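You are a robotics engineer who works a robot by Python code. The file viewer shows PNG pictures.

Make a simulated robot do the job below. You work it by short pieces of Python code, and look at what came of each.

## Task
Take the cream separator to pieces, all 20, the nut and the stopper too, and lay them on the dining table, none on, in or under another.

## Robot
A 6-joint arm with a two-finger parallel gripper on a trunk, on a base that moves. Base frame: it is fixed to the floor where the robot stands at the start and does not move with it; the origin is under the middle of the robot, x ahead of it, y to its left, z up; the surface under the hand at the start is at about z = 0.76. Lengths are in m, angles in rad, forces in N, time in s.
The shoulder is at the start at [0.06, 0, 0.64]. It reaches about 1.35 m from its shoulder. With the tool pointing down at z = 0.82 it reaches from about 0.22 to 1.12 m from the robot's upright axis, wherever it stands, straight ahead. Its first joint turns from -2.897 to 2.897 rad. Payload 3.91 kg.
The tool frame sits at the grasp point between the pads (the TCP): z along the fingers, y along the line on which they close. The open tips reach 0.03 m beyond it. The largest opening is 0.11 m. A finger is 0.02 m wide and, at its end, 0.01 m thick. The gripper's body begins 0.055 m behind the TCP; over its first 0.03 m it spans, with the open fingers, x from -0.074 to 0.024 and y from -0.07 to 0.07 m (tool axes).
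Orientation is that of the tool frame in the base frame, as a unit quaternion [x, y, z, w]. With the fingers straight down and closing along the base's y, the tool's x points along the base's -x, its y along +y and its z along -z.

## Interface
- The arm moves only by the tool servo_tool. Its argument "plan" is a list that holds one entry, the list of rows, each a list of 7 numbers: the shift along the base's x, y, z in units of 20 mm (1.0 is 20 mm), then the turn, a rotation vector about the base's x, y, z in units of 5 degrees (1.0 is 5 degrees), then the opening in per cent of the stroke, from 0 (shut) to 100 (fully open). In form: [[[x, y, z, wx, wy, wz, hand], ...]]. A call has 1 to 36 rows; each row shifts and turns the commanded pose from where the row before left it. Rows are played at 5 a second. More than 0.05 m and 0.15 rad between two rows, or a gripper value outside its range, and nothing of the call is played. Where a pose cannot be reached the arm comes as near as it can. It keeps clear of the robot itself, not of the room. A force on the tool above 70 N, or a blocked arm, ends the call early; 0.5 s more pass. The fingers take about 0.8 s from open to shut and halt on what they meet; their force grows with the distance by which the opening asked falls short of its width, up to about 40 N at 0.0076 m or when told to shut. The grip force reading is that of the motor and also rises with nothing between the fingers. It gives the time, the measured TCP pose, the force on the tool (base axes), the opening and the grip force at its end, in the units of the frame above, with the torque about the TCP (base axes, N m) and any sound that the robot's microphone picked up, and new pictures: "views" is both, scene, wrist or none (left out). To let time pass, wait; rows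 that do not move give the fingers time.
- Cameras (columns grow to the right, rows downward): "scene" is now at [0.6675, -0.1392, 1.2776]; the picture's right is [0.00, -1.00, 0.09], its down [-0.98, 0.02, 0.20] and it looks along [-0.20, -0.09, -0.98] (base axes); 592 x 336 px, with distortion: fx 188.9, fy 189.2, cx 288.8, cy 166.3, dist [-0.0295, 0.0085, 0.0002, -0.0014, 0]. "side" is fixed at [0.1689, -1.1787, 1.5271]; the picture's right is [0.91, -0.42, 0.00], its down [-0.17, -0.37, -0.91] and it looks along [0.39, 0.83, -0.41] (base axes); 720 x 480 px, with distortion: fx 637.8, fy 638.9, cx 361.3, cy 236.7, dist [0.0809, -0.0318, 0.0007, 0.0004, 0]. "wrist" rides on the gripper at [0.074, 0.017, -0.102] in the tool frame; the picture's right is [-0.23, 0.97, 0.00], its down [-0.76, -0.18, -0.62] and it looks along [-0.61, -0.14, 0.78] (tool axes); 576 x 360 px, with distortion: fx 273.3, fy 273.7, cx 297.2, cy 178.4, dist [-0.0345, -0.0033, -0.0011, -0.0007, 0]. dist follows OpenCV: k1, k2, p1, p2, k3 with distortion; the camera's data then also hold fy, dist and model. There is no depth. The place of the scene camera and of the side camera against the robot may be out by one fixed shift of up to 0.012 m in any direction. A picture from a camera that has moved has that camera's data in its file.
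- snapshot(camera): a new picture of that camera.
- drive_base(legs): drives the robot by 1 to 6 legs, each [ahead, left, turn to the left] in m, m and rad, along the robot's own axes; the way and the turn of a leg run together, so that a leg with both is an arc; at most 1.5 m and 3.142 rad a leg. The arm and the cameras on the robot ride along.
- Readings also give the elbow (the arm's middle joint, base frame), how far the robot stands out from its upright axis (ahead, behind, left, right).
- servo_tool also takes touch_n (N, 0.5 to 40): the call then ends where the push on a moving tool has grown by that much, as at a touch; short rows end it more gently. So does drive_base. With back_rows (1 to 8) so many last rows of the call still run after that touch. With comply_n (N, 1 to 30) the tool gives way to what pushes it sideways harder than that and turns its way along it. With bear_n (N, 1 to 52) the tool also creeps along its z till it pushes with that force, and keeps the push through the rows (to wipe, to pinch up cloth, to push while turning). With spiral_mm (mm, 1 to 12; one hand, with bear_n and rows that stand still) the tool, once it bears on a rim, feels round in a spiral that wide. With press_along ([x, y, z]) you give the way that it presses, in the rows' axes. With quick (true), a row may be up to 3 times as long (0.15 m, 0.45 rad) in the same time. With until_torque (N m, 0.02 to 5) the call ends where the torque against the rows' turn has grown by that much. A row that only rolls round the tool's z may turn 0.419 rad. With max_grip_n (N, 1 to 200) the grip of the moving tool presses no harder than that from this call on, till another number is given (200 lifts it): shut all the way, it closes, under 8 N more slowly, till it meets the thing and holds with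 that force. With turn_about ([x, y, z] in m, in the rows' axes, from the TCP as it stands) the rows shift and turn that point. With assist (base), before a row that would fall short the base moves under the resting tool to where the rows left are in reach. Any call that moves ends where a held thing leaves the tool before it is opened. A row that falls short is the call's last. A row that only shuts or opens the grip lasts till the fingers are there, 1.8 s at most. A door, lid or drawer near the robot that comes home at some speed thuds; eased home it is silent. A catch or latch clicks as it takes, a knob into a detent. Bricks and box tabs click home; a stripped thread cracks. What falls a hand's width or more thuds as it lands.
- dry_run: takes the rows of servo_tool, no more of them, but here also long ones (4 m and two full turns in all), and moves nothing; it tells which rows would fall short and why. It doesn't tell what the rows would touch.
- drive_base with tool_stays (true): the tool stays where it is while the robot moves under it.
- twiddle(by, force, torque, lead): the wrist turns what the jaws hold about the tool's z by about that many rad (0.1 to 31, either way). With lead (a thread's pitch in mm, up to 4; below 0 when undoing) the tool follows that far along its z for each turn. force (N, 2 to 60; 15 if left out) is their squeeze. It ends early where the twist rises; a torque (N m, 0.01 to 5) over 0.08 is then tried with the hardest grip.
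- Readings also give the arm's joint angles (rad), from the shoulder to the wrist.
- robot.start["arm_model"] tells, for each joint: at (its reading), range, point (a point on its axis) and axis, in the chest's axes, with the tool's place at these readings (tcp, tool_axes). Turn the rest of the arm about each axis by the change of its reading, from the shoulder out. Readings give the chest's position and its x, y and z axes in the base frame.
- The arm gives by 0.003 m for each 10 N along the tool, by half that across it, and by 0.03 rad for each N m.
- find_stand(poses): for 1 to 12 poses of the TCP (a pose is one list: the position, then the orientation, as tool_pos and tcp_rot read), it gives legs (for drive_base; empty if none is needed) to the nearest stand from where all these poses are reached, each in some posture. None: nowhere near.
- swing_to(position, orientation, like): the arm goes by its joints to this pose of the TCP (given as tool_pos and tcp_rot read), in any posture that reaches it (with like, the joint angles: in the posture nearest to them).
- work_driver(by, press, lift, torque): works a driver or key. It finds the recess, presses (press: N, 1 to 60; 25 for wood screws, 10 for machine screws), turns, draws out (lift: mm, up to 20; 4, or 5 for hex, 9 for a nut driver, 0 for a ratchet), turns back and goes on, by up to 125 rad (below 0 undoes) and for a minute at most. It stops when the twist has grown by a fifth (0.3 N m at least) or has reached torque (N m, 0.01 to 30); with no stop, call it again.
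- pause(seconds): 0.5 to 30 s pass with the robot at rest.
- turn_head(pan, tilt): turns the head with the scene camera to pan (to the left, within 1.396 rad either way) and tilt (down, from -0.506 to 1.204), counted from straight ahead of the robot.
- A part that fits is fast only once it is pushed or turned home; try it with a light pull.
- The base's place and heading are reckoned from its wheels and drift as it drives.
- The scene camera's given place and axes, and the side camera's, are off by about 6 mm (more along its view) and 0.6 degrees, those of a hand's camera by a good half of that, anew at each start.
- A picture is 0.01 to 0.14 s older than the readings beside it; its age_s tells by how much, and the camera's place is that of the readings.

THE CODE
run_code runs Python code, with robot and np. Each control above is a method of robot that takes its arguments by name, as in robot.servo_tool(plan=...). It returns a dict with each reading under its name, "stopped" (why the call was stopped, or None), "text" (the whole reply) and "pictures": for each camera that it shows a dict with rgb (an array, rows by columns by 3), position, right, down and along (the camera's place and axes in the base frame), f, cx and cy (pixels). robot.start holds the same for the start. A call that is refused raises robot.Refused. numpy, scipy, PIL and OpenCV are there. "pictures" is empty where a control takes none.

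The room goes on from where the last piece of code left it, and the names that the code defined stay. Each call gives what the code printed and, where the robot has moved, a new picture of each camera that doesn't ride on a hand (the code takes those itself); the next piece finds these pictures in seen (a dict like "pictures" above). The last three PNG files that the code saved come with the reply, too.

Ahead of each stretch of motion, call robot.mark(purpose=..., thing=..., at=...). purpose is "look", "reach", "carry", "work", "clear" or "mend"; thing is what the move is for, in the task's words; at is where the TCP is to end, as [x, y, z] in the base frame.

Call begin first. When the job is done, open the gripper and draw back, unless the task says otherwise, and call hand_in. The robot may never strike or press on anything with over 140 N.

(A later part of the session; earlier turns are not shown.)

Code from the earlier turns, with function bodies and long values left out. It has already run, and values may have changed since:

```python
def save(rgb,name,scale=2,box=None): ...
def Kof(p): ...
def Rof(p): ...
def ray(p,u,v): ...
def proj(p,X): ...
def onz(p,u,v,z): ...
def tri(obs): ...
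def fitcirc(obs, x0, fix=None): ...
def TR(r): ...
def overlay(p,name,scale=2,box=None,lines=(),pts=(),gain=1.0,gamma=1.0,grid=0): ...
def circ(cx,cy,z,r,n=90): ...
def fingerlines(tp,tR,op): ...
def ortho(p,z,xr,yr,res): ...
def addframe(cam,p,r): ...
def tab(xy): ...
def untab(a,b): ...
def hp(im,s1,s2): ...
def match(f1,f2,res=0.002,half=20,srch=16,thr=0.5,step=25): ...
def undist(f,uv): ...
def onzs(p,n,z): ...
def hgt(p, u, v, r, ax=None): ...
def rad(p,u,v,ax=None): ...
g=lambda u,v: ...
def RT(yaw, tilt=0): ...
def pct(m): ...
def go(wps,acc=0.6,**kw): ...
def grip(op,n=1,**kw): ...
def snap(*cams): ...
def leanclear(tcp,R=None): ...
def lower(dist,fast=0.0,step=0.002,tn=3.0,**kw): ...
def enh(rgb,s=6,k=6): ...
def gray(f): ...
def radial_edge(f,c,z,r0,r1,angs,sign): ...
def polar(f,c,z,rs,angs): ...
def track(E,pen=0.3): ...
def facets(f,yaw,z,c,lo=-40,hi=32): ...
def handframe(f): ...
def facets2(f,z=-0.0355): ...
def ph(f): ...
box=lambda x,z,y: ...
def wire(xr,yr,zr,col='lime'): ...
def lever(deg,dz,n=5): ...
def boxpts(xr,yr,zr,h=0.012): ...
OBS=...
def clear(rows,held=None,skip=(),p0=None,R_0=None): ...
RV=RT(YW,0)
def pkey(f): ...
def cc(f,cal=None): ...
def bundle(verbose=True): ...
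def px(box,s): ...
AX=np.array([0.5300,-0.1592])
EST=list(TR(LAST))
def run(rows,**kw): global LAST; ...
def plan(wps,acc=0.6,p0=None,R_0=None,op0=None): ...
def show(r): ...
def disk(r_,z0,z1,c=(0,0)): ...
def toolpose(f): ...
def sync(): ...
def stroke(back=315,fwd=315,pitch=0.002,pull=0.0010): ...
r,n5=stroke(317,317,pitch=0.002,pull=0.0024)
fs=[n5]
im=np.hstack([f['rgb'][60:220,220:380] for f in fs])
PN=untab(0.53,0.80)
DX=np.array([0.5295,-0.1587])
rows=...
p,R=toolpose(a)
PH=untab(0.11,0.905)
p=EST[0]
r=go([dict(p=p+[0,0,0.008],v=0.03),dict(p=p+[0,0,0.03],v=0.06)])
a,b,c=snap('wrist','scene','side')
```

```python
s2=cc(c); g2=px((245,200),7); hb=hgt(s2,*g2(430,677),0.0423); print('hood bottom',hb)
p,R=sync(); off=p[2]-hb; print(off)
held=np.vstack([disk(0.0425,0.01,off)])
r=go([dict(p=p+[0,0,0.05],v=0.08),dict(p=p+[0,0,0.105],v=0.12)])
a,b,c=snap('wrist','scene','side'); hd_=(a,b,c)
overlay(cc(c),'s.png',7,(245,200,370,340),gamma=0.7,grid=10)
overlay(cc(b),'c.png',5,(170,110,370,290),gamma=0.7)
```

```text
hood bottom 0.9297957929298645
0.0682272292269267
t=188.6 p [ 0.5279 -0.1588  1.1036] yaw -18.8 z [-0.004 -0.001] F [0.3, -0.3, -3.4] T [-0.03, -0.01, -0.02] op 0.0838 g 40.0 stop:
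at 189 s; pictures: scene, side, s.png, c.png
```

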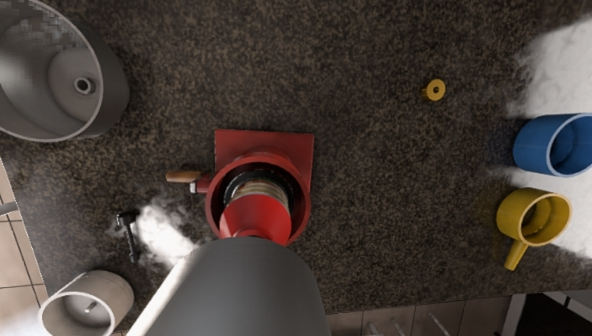

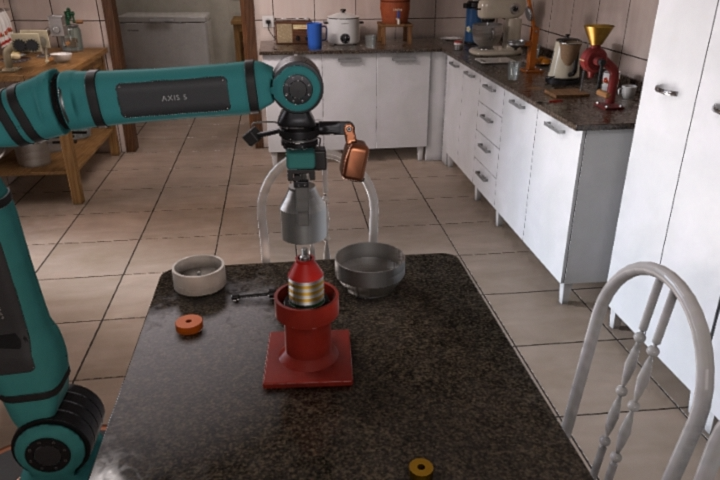

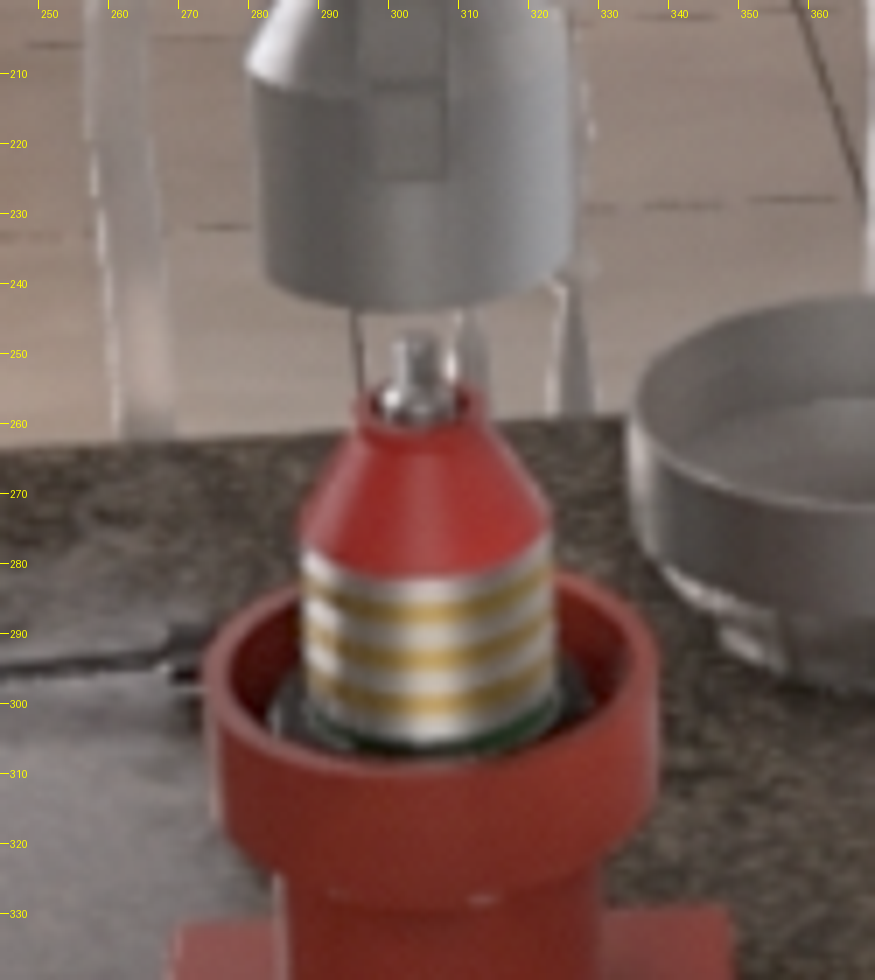

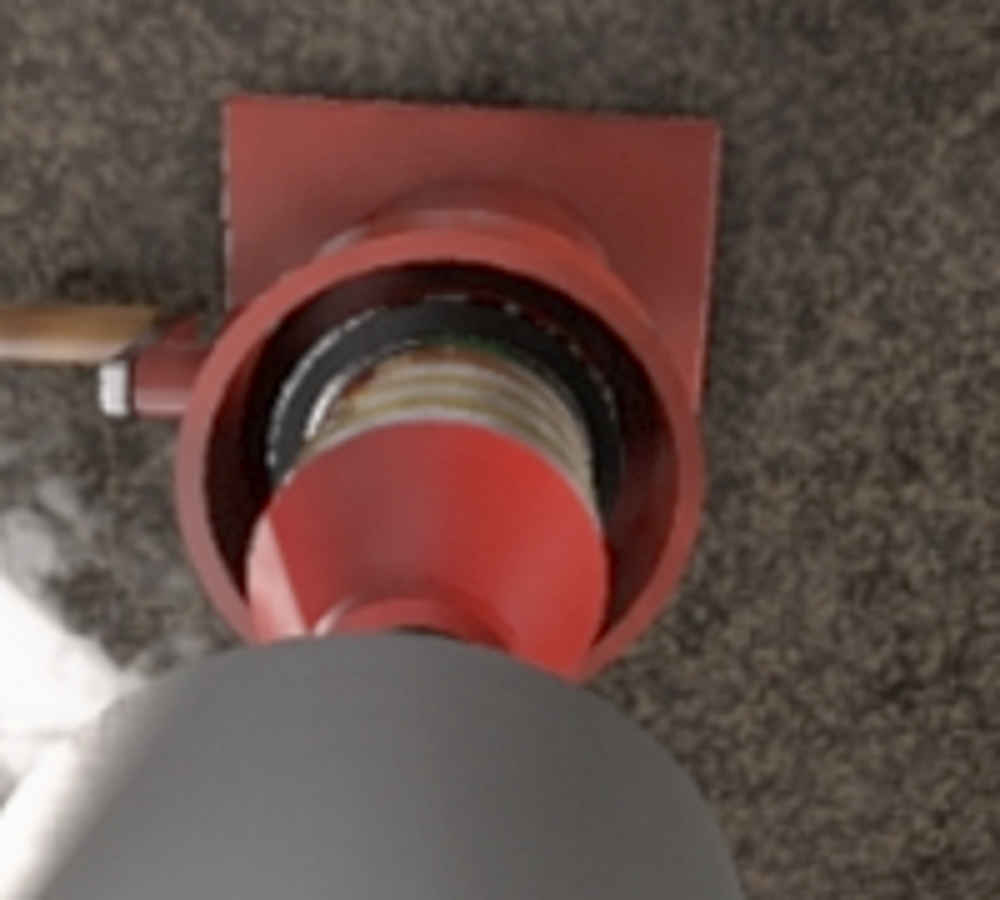

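```python
p=EST[0]; OBS['drum']=(*AX,0.034,0.96); OBS['post']=(*AX,0.018,1.01)
zt=0.76+off
rows=plan([dict(p=p+[-0.015,-0.025,0.012],v=0.15,b=0.025),dict(p=[*(PH+0.12*(p[:2]-PH)),1.04],v=0.22,b=0.12),dict(p=[*PH,zt+0.07],v=0.22,b=0.05),dict(p=[*PH,zt+0.012],v=0.14)])
print(len(rows),clear(rows,held));d=robot.dry_run(plan=[rows])['text']; print(d)
if d.startswith('every') and clear(rows,held)[0][1]>0.012:
    r=run(rows); r=lower(0.02,fast=0.005,tn=2.5)
    a,b=snap('wrist','scene'); overlay(cc(a),'w.png',2,None,gamma=0.8)
s2=cc(hd_[2]); g2=px((245,200),7)
print('cone base',rad(s2,*g2(298,527)),rad(s2,*g2(552,520)),'neck',rad(s2,*g2(356,405)),rad(s2,*g2(485,402)),rad(s2,*g2(358,430)),rad(s2,*g2(487,425)))
print('edges',[round(hgt(s2,*g2(428,v),0.0335),4) for v in (577,602,624,647,670,693,716,741,757)])
print('neck',[round(hgt(s2,*g2(420,v),0.0165),4) for v in (426,447)])
```

```text
19 [(('held', 'post'), 0.031, 2), (('held', 'ytube'), 0.054, 17), (('fing', 'post'), 0.066, 0), (('held', 'drum'), 0.077, 0)]
every row is in reach
t=193.0 p [ 0.1491 -0.4883  0.8399] yaw -18.8 z [-0.004 -0.001] F [0.2, -0.1, -2.9] T [-0.01, -0.02, 0.06] op 0.0838 g 40.2 stop: 
t=194.8 p [ 0.1487 -0.4901  0.829 ] yaw -18.8 z [-0.002 -0.002] F [-0.2, 0.3, -1.7] T [0.0, 0.04, 0.01] op 0.0838 g 39.8 stop: stopped in row 6: the force on the tool changed by as much a
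cone base (np.float64(0.034011381454323794), np.float64(0.9547995033732862)) (np.float64(0.034393448481267366), np.float64(0.9531831927101324)) neck (np.float64(0.01691834755603037), np.float64(0.9900215906133532)) (np.float64(0.017416592410927023), np.float64(0.989162580612671)) (np.float64(0.0167097038242463), np.float64(0.9825829807969668)) (np.float64(0.01773205970190629), np.float64(0.9823018549333521))
edges [np.float64(0.9549), np.float64(0.9474), np.float64(0.9409), np.float64(0.934), np.float64(0.927), np.float64(0.92), np.float64(0.913), np.float64(0.9054), np.float64(0.9005)]
neck [np.float64(0.9909), np.float64(0.9847)]
at 195 s; pictures: scene, side, w.png
```

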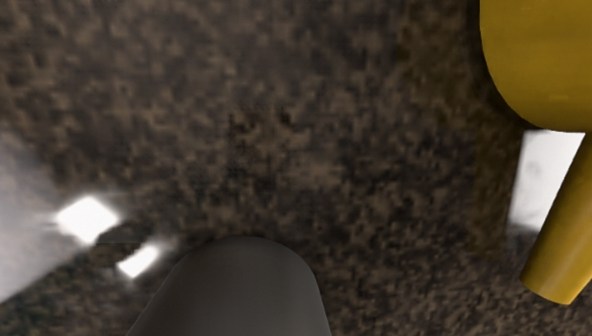

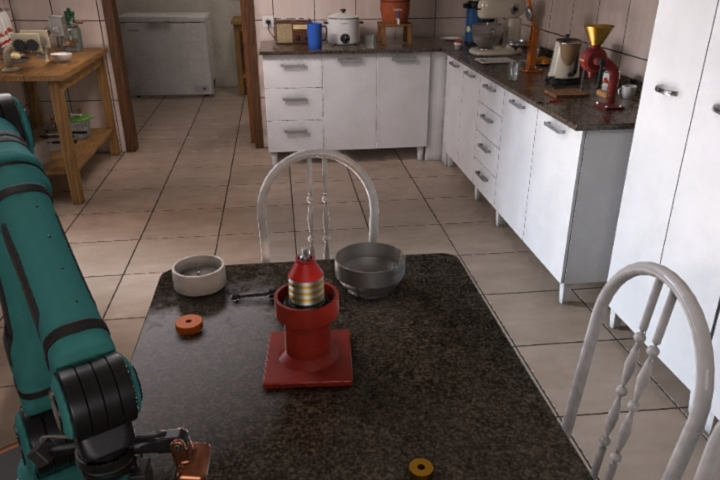

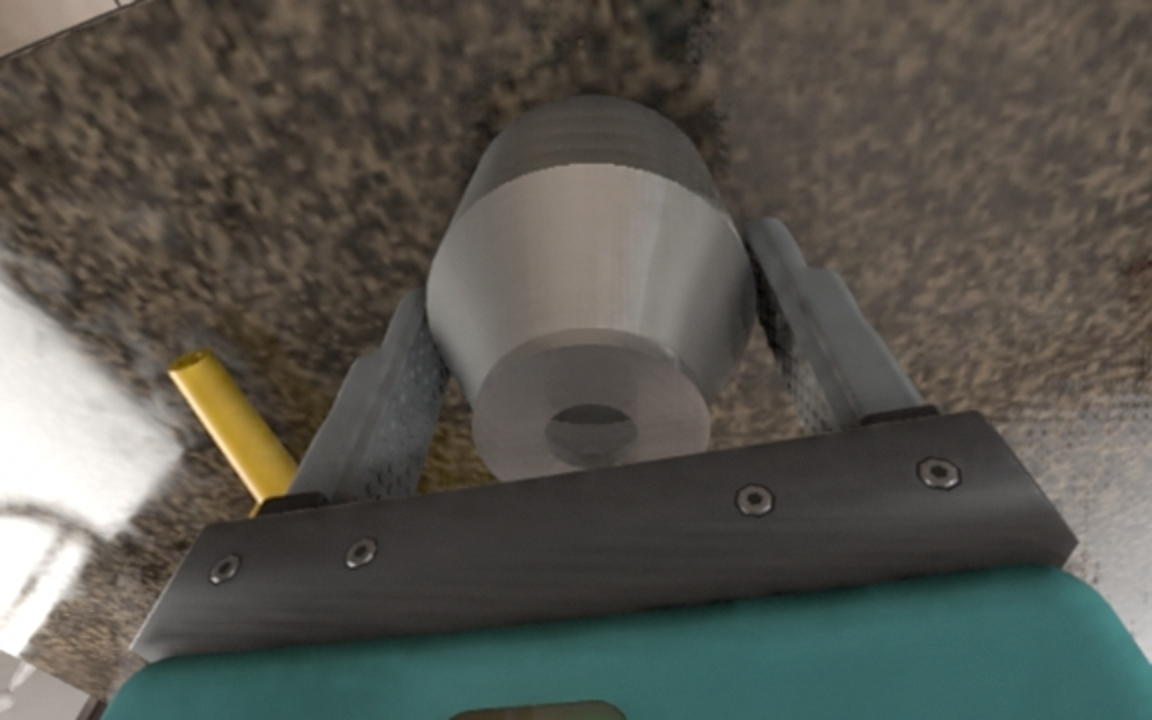

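```python
OBS['hood']=(*PH,0.043,0.856)
robot.mark(purpose='clear',thing='drum hood',at=[*map(float,PH),0.92])
r=run([[0,0,-0.03,0,0,0,0.0],[0,0,0,0,0,0,91.0],[0,0,0,0,0,0,91.0]])
robot.mark(purpose='reach',thing='top disc',at=[*map(float,DX),1.015])
p,R=sync()
rows=plan([dict(p=p+[0,0,0.11],op=91,v=0.2,b=0.035),dict(p=[*(p[:2]+0.3*(DX-p[:2])),1.075],op=70,v=0.23,b=0.09),dict(p=[*DX,1.075],R=RV,op=45,v=0.23,b=0.015),dict(p=[*DX,1.045],v=0.1)])
print(len(rows),clear(rows[:-3],skip=('hood',)))
r=run(rows)
a,b,c=snap('wrist','scene','side')
overlay(cc(a),'w.png',6,(190,10,400,190),gamma=0.7)
overlay(cc(b),'c.png',6,(160,160,360,336),gamma=0.7)
```

```text
t=195.6 p [ 0.1489 -0.4896  0.8288] yaw -18.8 z [-0.004  0.001] F [0.7, 0.6, 0.0] T [-0.01, 0.01, -0.01] op 0.1003 g 0.2 stop: 
   | mean force: [0.24, -0.65, 0.03]
19 [(('fing', 'post'), 0.035, 15), (('fing', 'ytube'), 0.038, 0), (('fing', 'drum'), 0.085, 14), (('scam', 'yellow'), 0.101, 0)]
t=200.0 p [ 0.5277 -0.1581  1.0458] yaw -18.4 z [ 0.002 -0.   ] F [0.0, -0.2, 0.4] T [0.03, 0.01, -0.02] op 0.0493 g 0.0 stop:
at 200 s; pictures: scene, side, w.png, c.png
```

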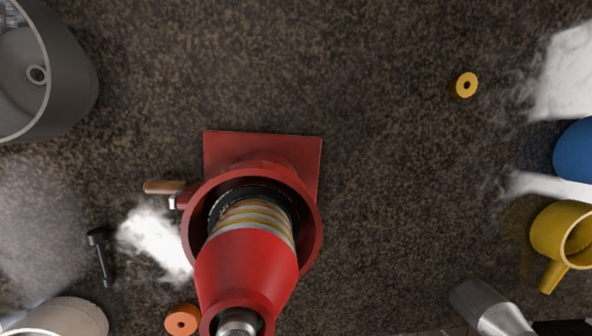

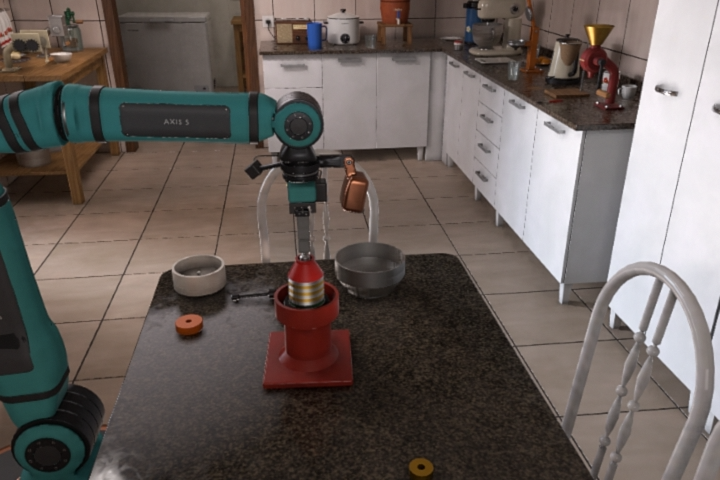

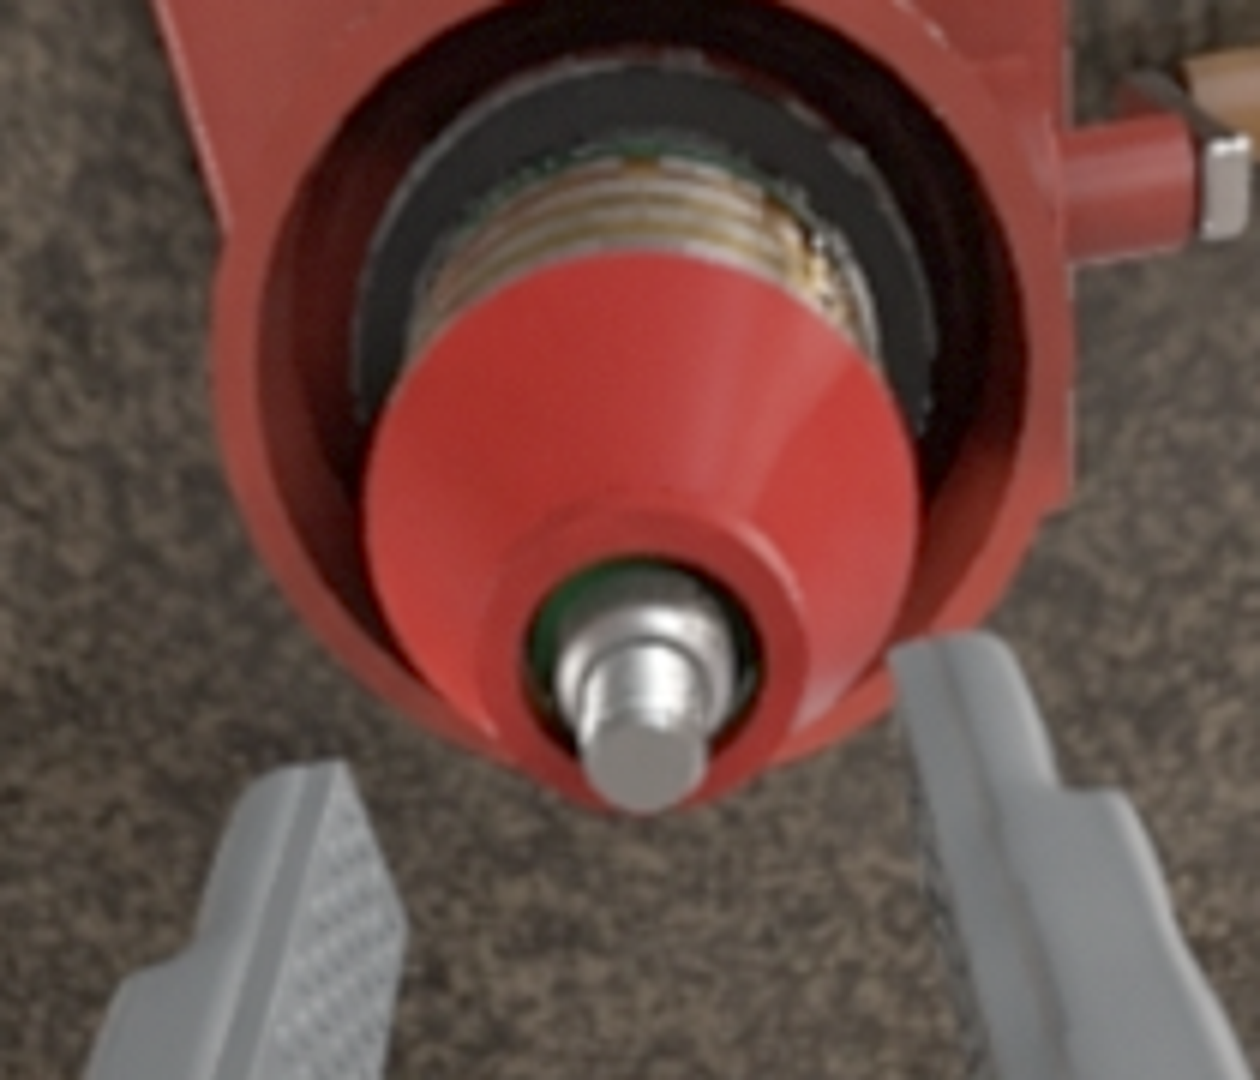

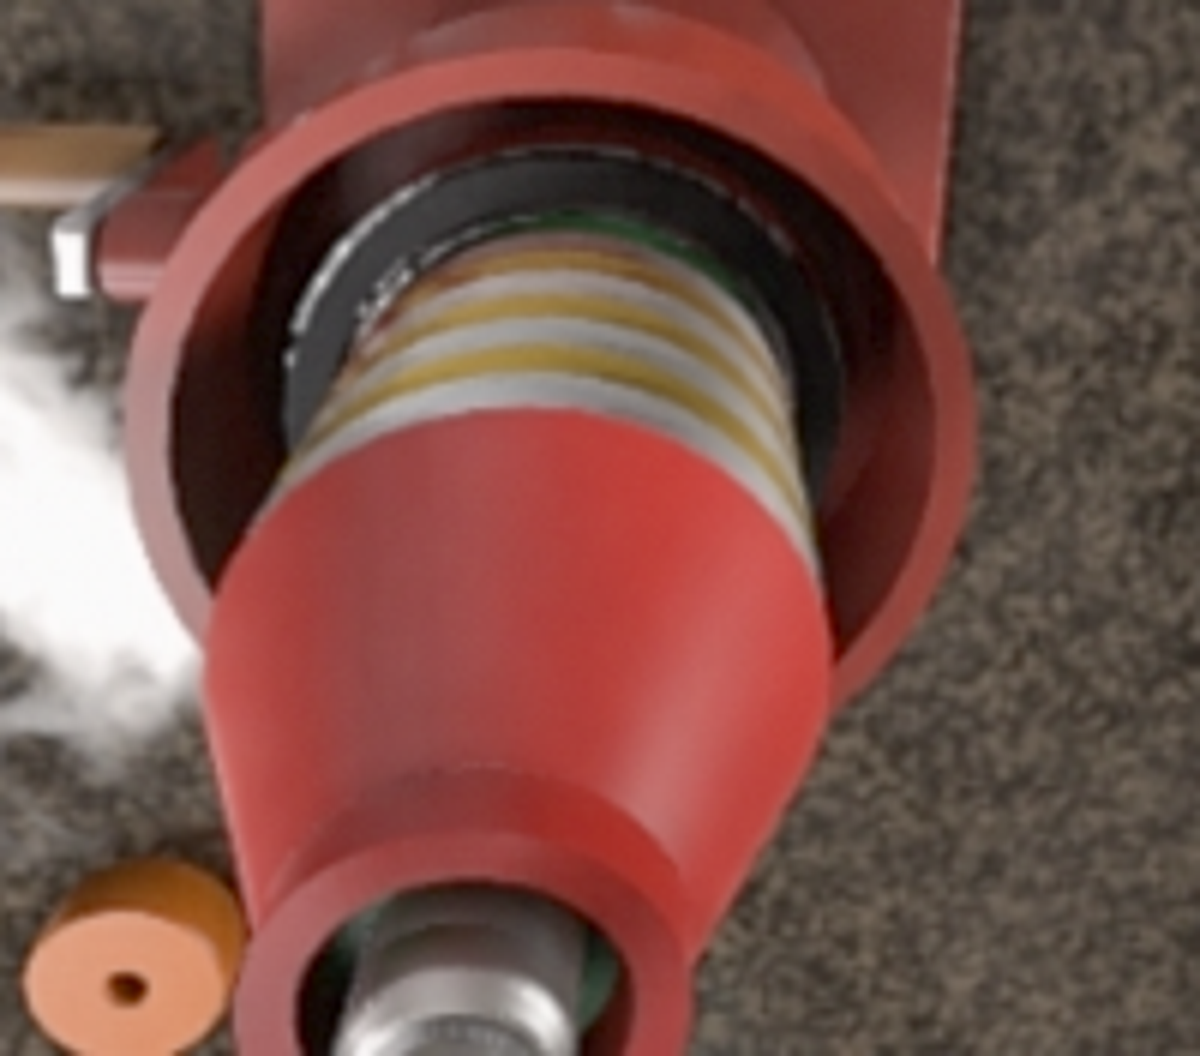

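```python
gw=px((190,10),6);gc=px((160,160),6);A_,B_,S_=cc(a),cc(b),cc(c)
o=[(A_,*gw(u,v)) for u,v in [(478,660),(520,560),(640,508),(760,545),(805,650),(770,762),(520,770)]]+[(B_,*gc(u,v)) for u,v in [(236,1010),(300,890),(470,830),(630,880),(692,1000)]]
nk=fitcirc(o,[*DX,0.99,0.017]);print('neck top',nk)
print('neck base',hgt(B_,*gc(490,765),nk[0][3],nk[0][:2]))
o=[(A_,*gw(u,v)) for u,v in [(364,520),(430,345),(640,250),(850,345),(918,520)]]+[(B_,*gc(u,v)) for u,v in [(206,665),(290,495),(530,408),(740,475),(830,650)]]
rr=fitcirc(o,[*DX,0.955,0.034]);print('red rim',rr)
print('rims',[round(hgt(B_,*gc(u,v),0.034,rr[0][:2]),4) for u,v in [(530,408),(537,372),(542,343),(547,317),(552,293),(556,270),(560,250),(563,232),(566,212)]])
o=[(A_,*gw(u,v)) for u,v in [(258,370),(330,170),(440,55),(850,55),(980,200),(1028,380)]]+[(B_,*gc(u,v)) for u,v in [(168,430),(260,215),(560,95),(830,190),(937,420)]]
print('housing inner',fitcirc(o,[*DX,0.909,0.0555]))
o=[(A_,*gw(u,v)) for u,v in [(355,350),(410,190),(640,60),(860,165),(935,340)]]+[(B_,*gc(u,v)) for u,v in [(286,400),(360,235),(570,150),(770,235),(842,385)]]
print('ring outer',fitcirc(o,[*DX,0.9,0.043]))
print('post',tri([(A_,*gw(643,755)),(S_,304.1,247.6)]))
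```

```text
neck top (array([ 0.5295, -0.1599,  0.9889,  0.0179]), array([-1.5339, -1.114 ,  0.1895,  1.8386,  0.5676,  1.2822,  0.0702, -1.271 , -1.1734, -0.2324,  0.634 ,  1.2028]))
neck base 0.9829392673450004
red rim (array([ 0.5294, -0.16  ,  0.9541,  0.0338]), array([-0.3684, -0.7849, -0.0174,  0.6379,  1.6324, -0.8251, -0.9858, -0.5299,  0.9572,  0.5277]))
rims [np.float64(0.9551), np.float64(0.9476), np.float64(0.9408), np.float64(0.9341), np.float64(0.9273), np.float64(0.9201), np.float64(0.9132), np.float64(0.9065), np.float64(0.8983)]
housing inner (array([ 0.5311, -0.1602,  0.9125,  0.0548]), array([-0.0122, -1.3944, -0.2458,  0.7809,  0.472 ,  0.9988, -0.7446, -0.9636, -0.7965,  1.1404,  0.9803]))
ring outer (array([ 0.5297, -0.1592,  0.8969,  0.0433]), array([-0.2367, -0.9625,  0.3885,  0.0675,  1.168 , -0.57  , -0.9399,  0.0411,  0.1744,  0.9637]))
post (array([ 0.5297, -0.1588,  1.0087]), [array([0.4, 1. ]), array([-0.3,  0.2])])
at 200 s; pictures: none, as the robot has not moved
```

```python
p,R=sync()
r=go([dict(p=[0.5295,-0.1599,1.0136],R=RV,op=43,v=0.08)])
p,R=sync(); print(p)
r=grip(0,max_grip_n=15)
PR=untab(0.215,0.785)
robot.mark(purpose='carry',thing='top disc',at=[*map(float,PR),0.82])
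p=EST[0]
r=go([dict(p=p+[0,0,0.012],v=0.04),dict(p=p+[0,0,0.072],v=0.10)])
a,b,c=snap('wrist','scene','side'); rd_=(a,b,c)
overlay(cc(a),'w.png',4,(170,0,430,220),gamma=0.7)
overlay(cc(c),'s.png',8,(255,190,360,325),gamma=0.7,grid=10)
overlay(cc(b),'c.png',6,(160,140,360,336),gamma=0.7)
```

```text
t=201.0 p [ 0.5287 -0.1602  1.013 ] yaw -19.0 z [-0.002 -0.002] F [0.2, 0.5, -0.5] T [-0.01, -0.04, 0.04] op 0.0475 g 0.0 stop: 
[ 0.5285 -0.1595  1.0131]
t=202.6 p [ 0.5287 -0.1602  1.0127] yaw -19.1 z [0.002 0.002] F [-0.3, -0.2, -0.2] T [-0.01, -0.03, -0.02] op 0.0352 g 12.0 stop: 
   | mean force: [-0.08, -0.04, 0.09]
t=204.5 p [ 0.5292 -0.1604  1.0849] yaw -19.0 z [-0.002  0.   ] F [-0.2, 0.0, 0.0] T [0.0, 0.0, 0.02] op 0.0352 g 12.1 stop:
at 204 s; pictures: scene, side, w.png, s.png, c.png
```

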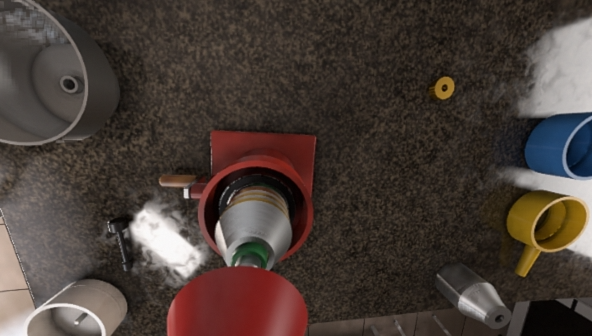

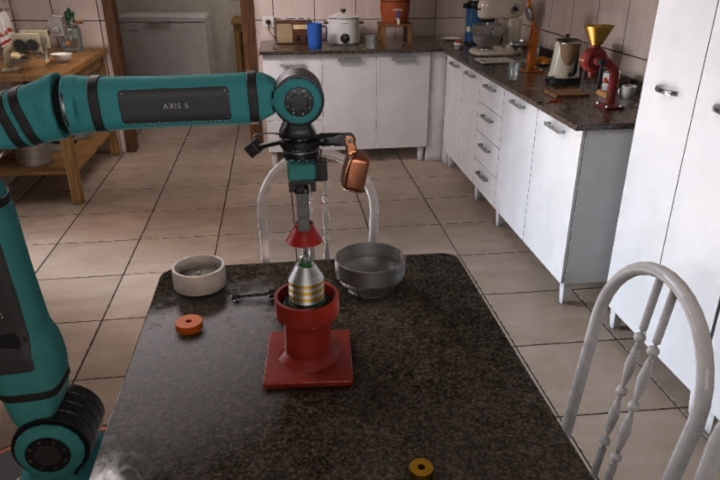

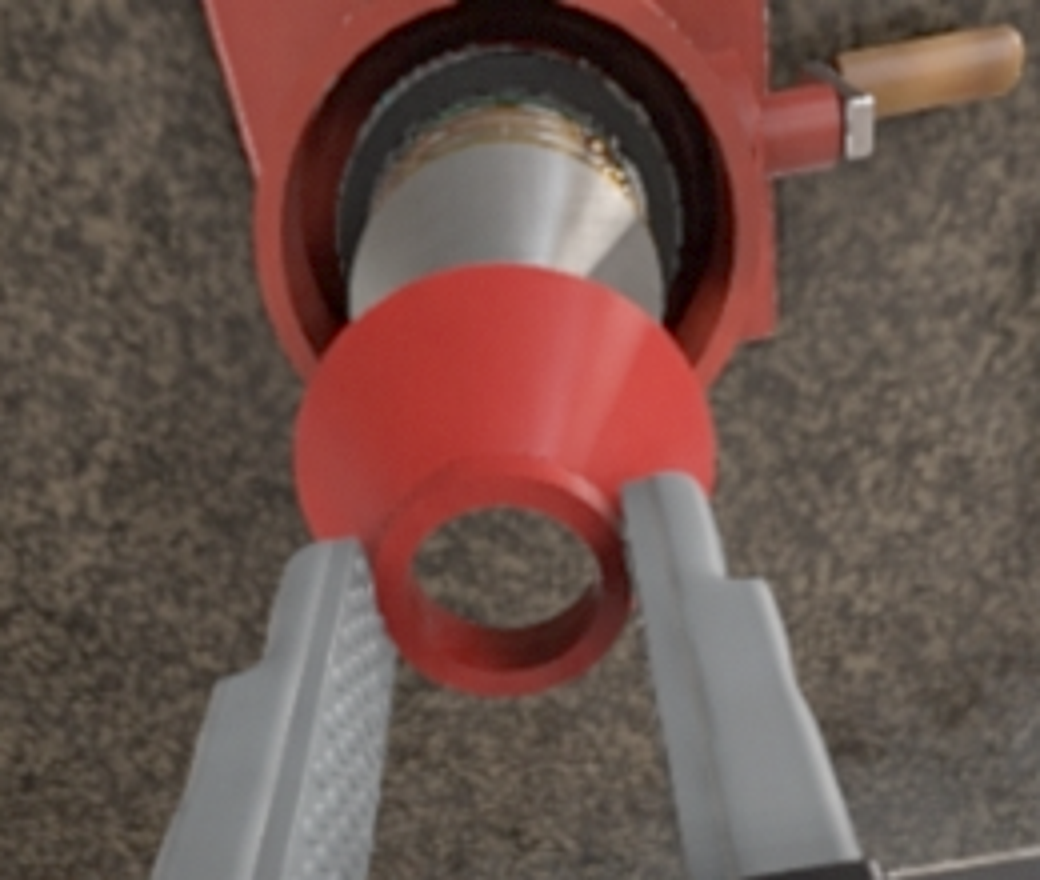

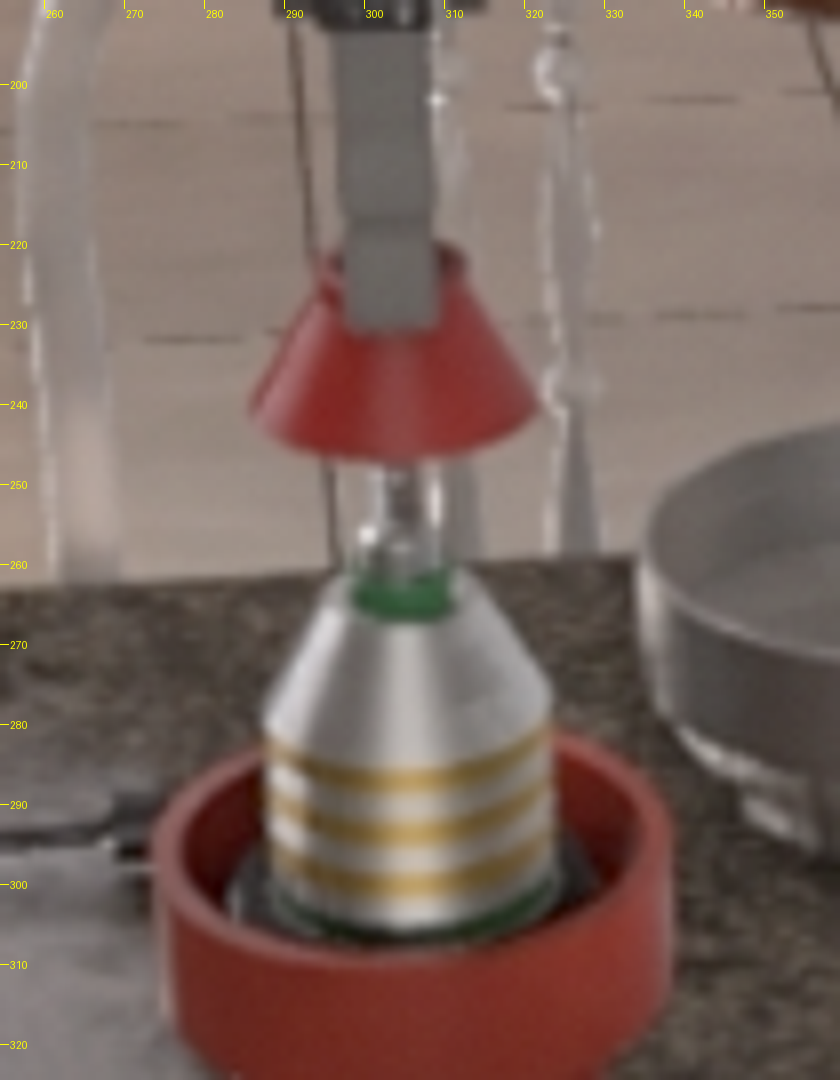

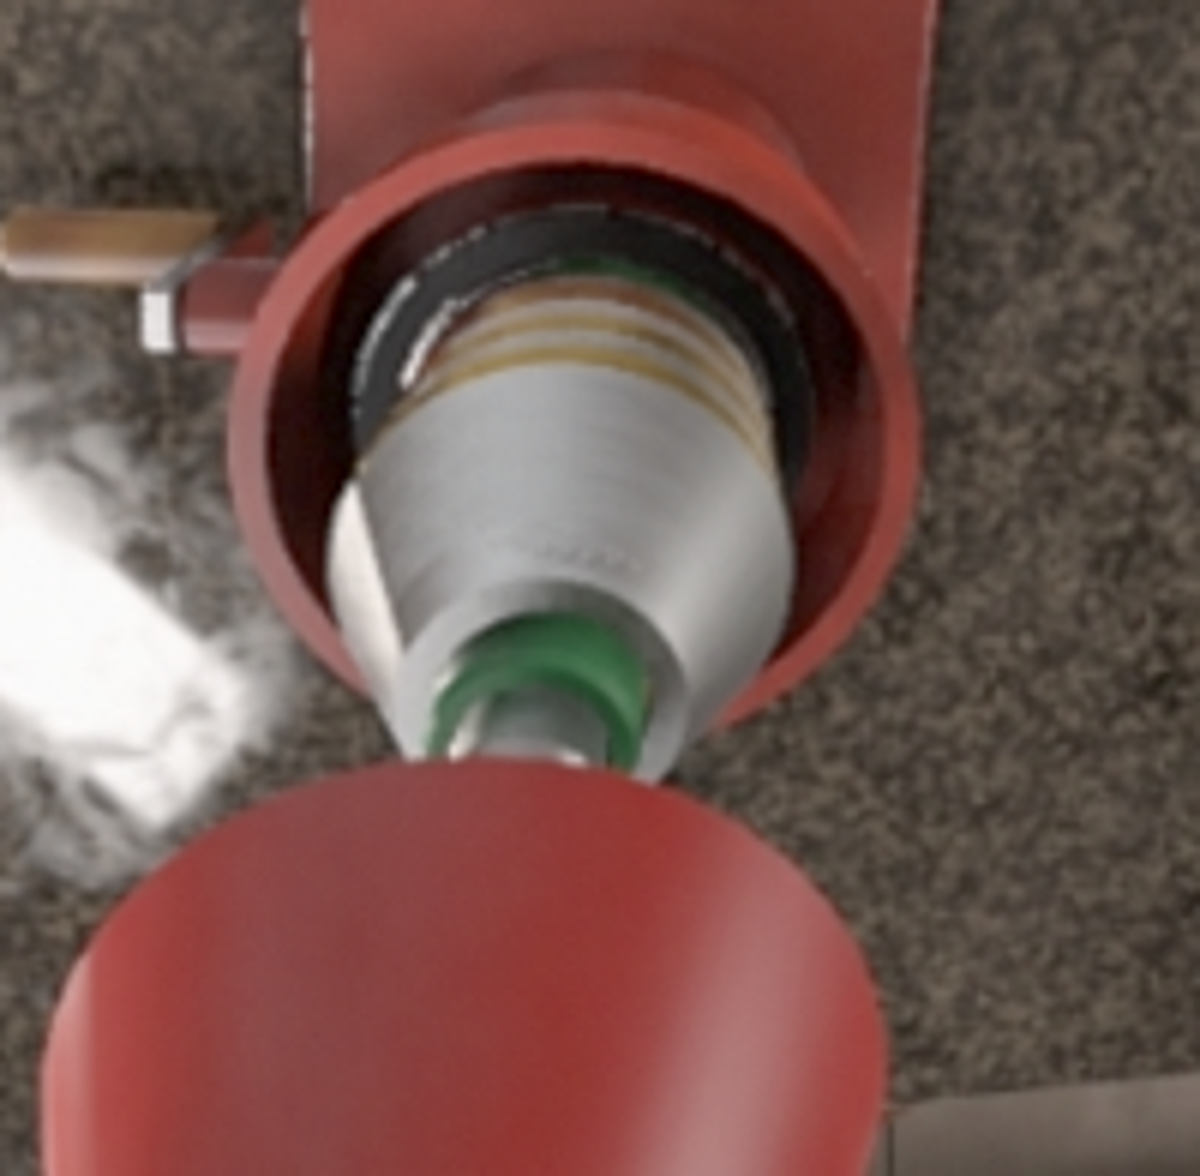

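```python
p=EST[0]; held=np.vstack([disk(0.034,0.058,0.059),disk(0.018,0.023,0.03)])
zt=0.8185
rows=plan([dict(p=p+[-0.012,-0.025,0.014],v=0.15,b=0.025),dict(p=[*(PR+0.12*(p[:2]-PR)),1.02],v=0.22,b=0.10),dict(p=[*PR,zt+0.07],v=0.22,b=0.05),dict(p=[*PR,zt+0.010],v=0.14)])
print(len(rows),clear(rows,held));d=robot.dry_run(plan=[rows])['text']; print(d)
if d.startswith('every') and clear(rows,held)[0][1]>0.012:
    r=run(rows); r=lower(0.016,fast=0.004,tn=2.0)
    a,b=snap('wrist','scene'); overlay(cc(a),'w.png',2,None,gamma=0.8)
B_,S_=cc(rd_[1]),cc(rd_[2]);gs=px((255,190),8);gc=px((160,140),6)
print('tube',rad(S_,*gs(352,590)),rad(S_,*gs(458,588)),[hgt(S_,*gs(405,v),0.0125) for v in (592,620)])
print('scene',hgt(B_,*gc(550,613),0.0128),hgt(B_,*gc(535,662),0.0125),hgt(B_,*gc(553,578),0.0178))
```

```text
15 [(('held', 'post'), 0.021, 0), (('fing', 'post'), 0.047, 0), (('body', 'hood'), 0.065, 14), (('held', 'drum'), 0.067, 2)]
every row is in reach
t=208.1 p [ 0.2854 -0.408   0.8279] yaw -18.5 z [-0.    -0.002] F [0.1, -0.1, -0.5] T [0.03, -0.03, -0.02] op 0.0352 g 12.2 stop: 
t=209.8 p [ 0.2865 -0.4092  0.8199] yaw -18.5 z [-0.    -0.002] F [0.5, 0.1, 0.2] T [-0.04, 0.01, 0.0] op 0.0352 g 12.0 stop: stopped in row 6: the force on the tool changed by as much a
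tube (np.float64(0.011595909347258753), np.float64(0.9774018756603614)) (np.float64(0.013194393706587638), np.float64(0.9766432078218984)) [np.float64(0.9823525211743107), np.float64(0.9751050557020631)]
scene 0.9761314844829612 0.9852380820447243 0.976529631104734
at 210 s; pictures: scene, side, w.png
```

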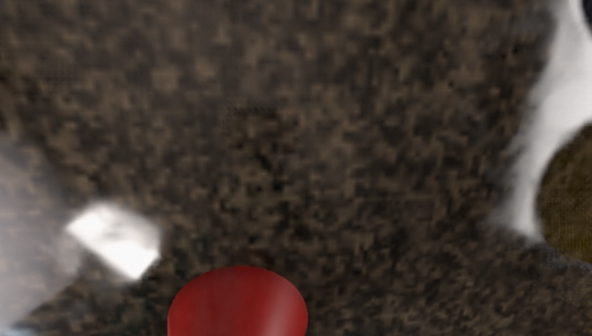

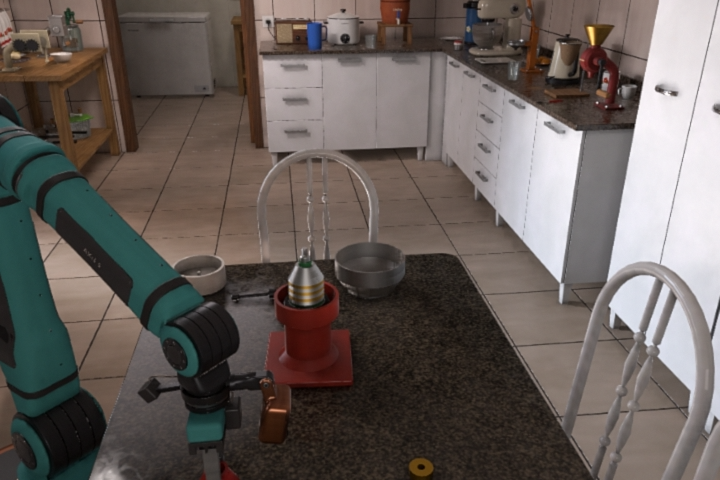

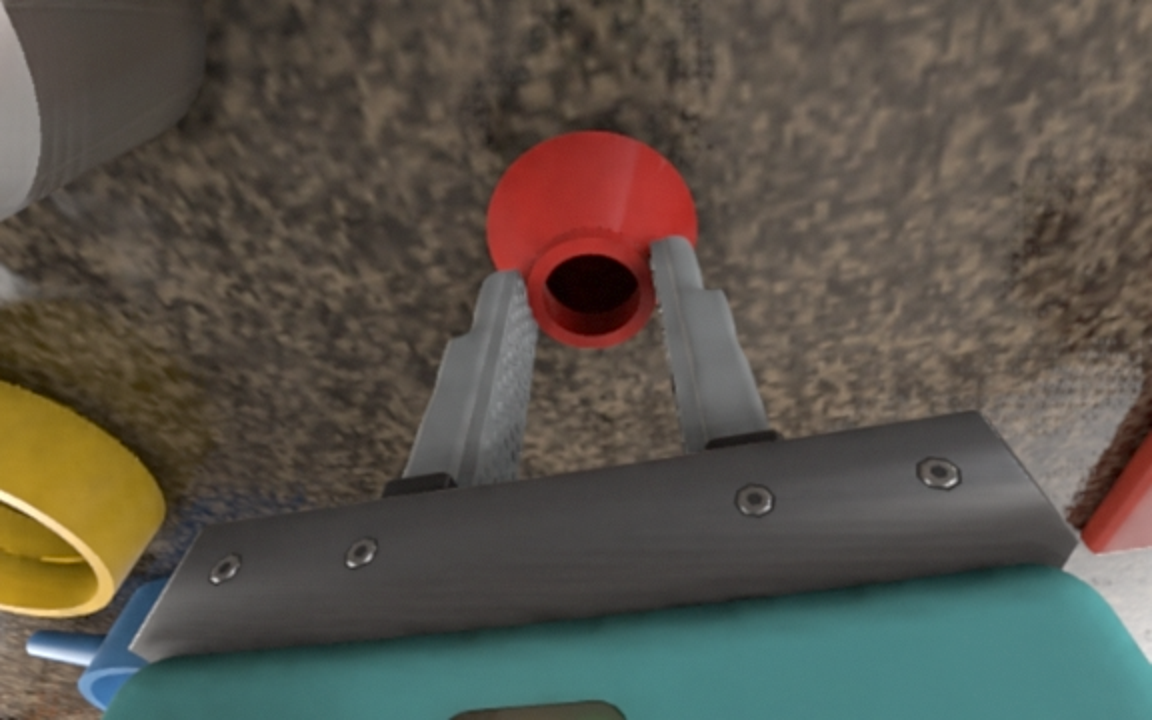

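```python
OBS['red']=(*PR,0.034,0.796)
robot.mark(purpose='clear',thing='top disc',at=[*map(float,PR),0.87])
r=run([[0,0,-0.02,0,0,0,0.0],[0,0,0,0,0,0,44.0],[0,0,0,0,0,0,44.0]])
DX=np.array([0.5296,-0.1595])
robot.mark(purpose='reach',thing='disc holder with the discs',at=[*map(float,DX),1.0075])
p,R=sync()
rows=plan([dict(p=p+[0,0,0.05],op=44,v=0.2,b=0.03),dict(p=[*(p[:2]+0.3*(DX-p[:2])),1.075],op=38,v=0.23,b=0.09),dict(p=[*DX,1.075],R=RV,op=36,v=0.23,b=0.015),dict(p=[*DX,1.02],v=0.1)])
print(len(rows),clear(rows[:-4],skip=('red',)))
r=run(rows)
a,b,c=snap('wrist','scene','side'); p,R=toolpose(a); print(p)
L=[(circ(*DX,0.984,0.0125),'lime'),(circ(*DX,0.976,0.0178),'lime'),(circ(*DX,0.9477,0.034),'lime')]
overlay(cc(a),'w.png',6,(200,30,390,210),L+fingerlines(p,R,r['opening']),gamma=0.7)
```

```text
t=210.7 p [ 0.2865 -0.4094  0.8203] yaw -18.5 z [0. 0.] F [-0.6, 1.4, -0.5] T [-0.02, -0.01, 0.05] op 0.0482 g 0.0 stop: 
   | mean force: [-0.04, -0.15, -0.26]
17 [(('fing', 'post'), 0.035, 12), (('body', 'hood'), 0.064, 0), (('fing', 'hood'), 0.083, 0), (('fing', 'drum'), 0.085, 12)]
t=214.6 p [ 0.5315 -0.1596  1.0196] yaw -18.8 z [ 0.002 -0.   ] F [-0.4, 0.1, -0.6] T [-0.02, 0.01, -0.01] op 0.0405 g 0.1 stop: 
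[ 0.5306 -0.1597  1.0186]
at 215 s; pictures: scene, side, w.png
```

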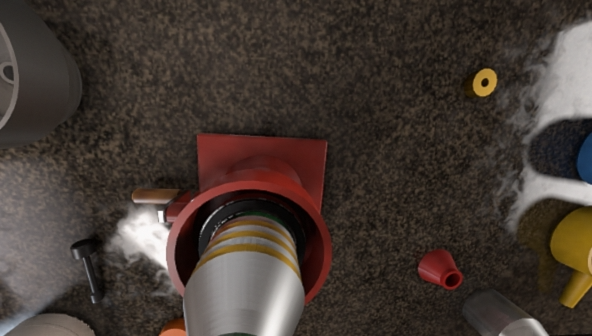

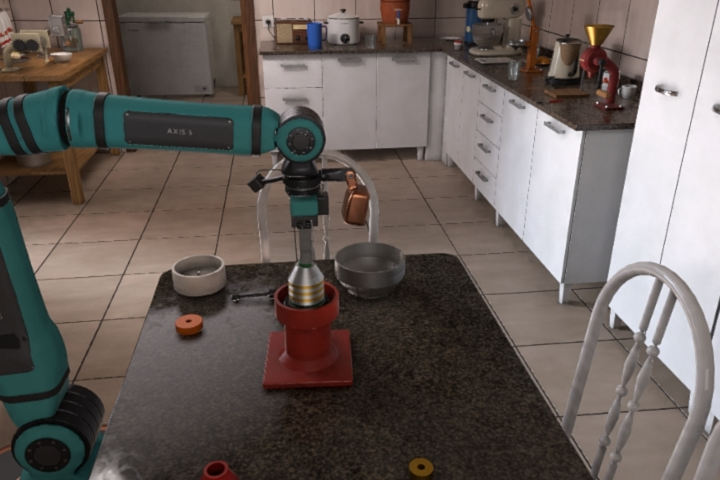

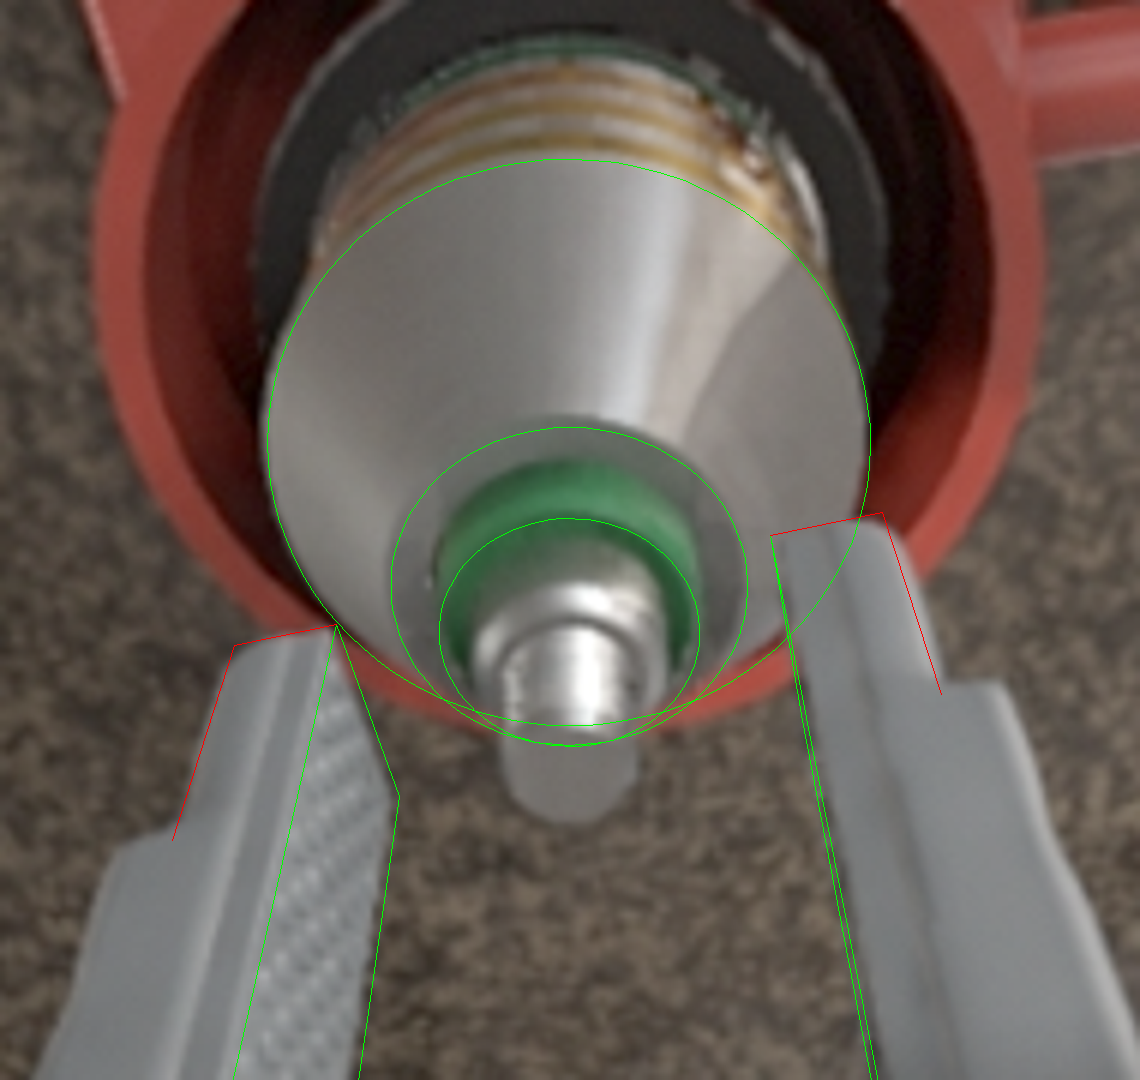

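```python
d=np.array([0.5290,-0.1595])-p[:2]
rows=[[d[0]/0.02,d[1]/0.02,-0.2,0,0,0,28.5],[0,0,-0.2,0,0,0,28.5]]+[[0,0,-0.075,0,0,0,28.5]]*6
r=run(rows,touch_n=2.0)
p,R=sync(); print(p)
r=grip(0,max_grip_n=200)
g0,=snap('wrist')
PG=untab(0.32,0.785)
robot.mark(purpose='carry',thing='disc holder with the discs',at=[*map(float,PG),0.87])
r=go([dict(p=EST[0]+[0,0,0.008],v=0.03),dict(p=EST[0]+[0,0,0.035],v=0.06)])
a,b,c=snap('wrist','scene','side')
save(np.clip((np.hstack([f['rgb'][20:220,200:390] for f in (g0,a)])/255.)**0.7*255,0,255),'w.png',3.8)
overlay(cc(c),'s.png',8,(255,210,360,325),gamma=0.7,grid=10)
```

```text
t=216.8 p [ 0.5293 -0.1583  1.0066] yaw -18.8 z [ 0.002 -0.   ] F [-0.4, 0.2, 0.5] T [0.01, 0.0, 0.03] op 0.0317 g 0.0 stop: stopped in row 8: the force on the tool changed by as much a
[ 0.5297 -0.1604  1.0066]
t=217.3 p [ 0.5293 -0.1581  1.0067] yaw -18.8 z [0. 0.] F [-0.9, 2.1, 1.4] T [-0.03, -0.01, 0.0] op 0.025 g 40.4 stop: 
   | mean force: [0.29, 0.55, 0.75]
t=218.8 p [ 0.5305 -0.1593  1.0413] yaw -18.9 z [0.    0.002] F [0.0, -0.3, -3.2] T [0.02, 0.01, 0.02] op 0.025 g 40.7 stop:
at 219 s; pictures: scene, side, w.png, s.png
```

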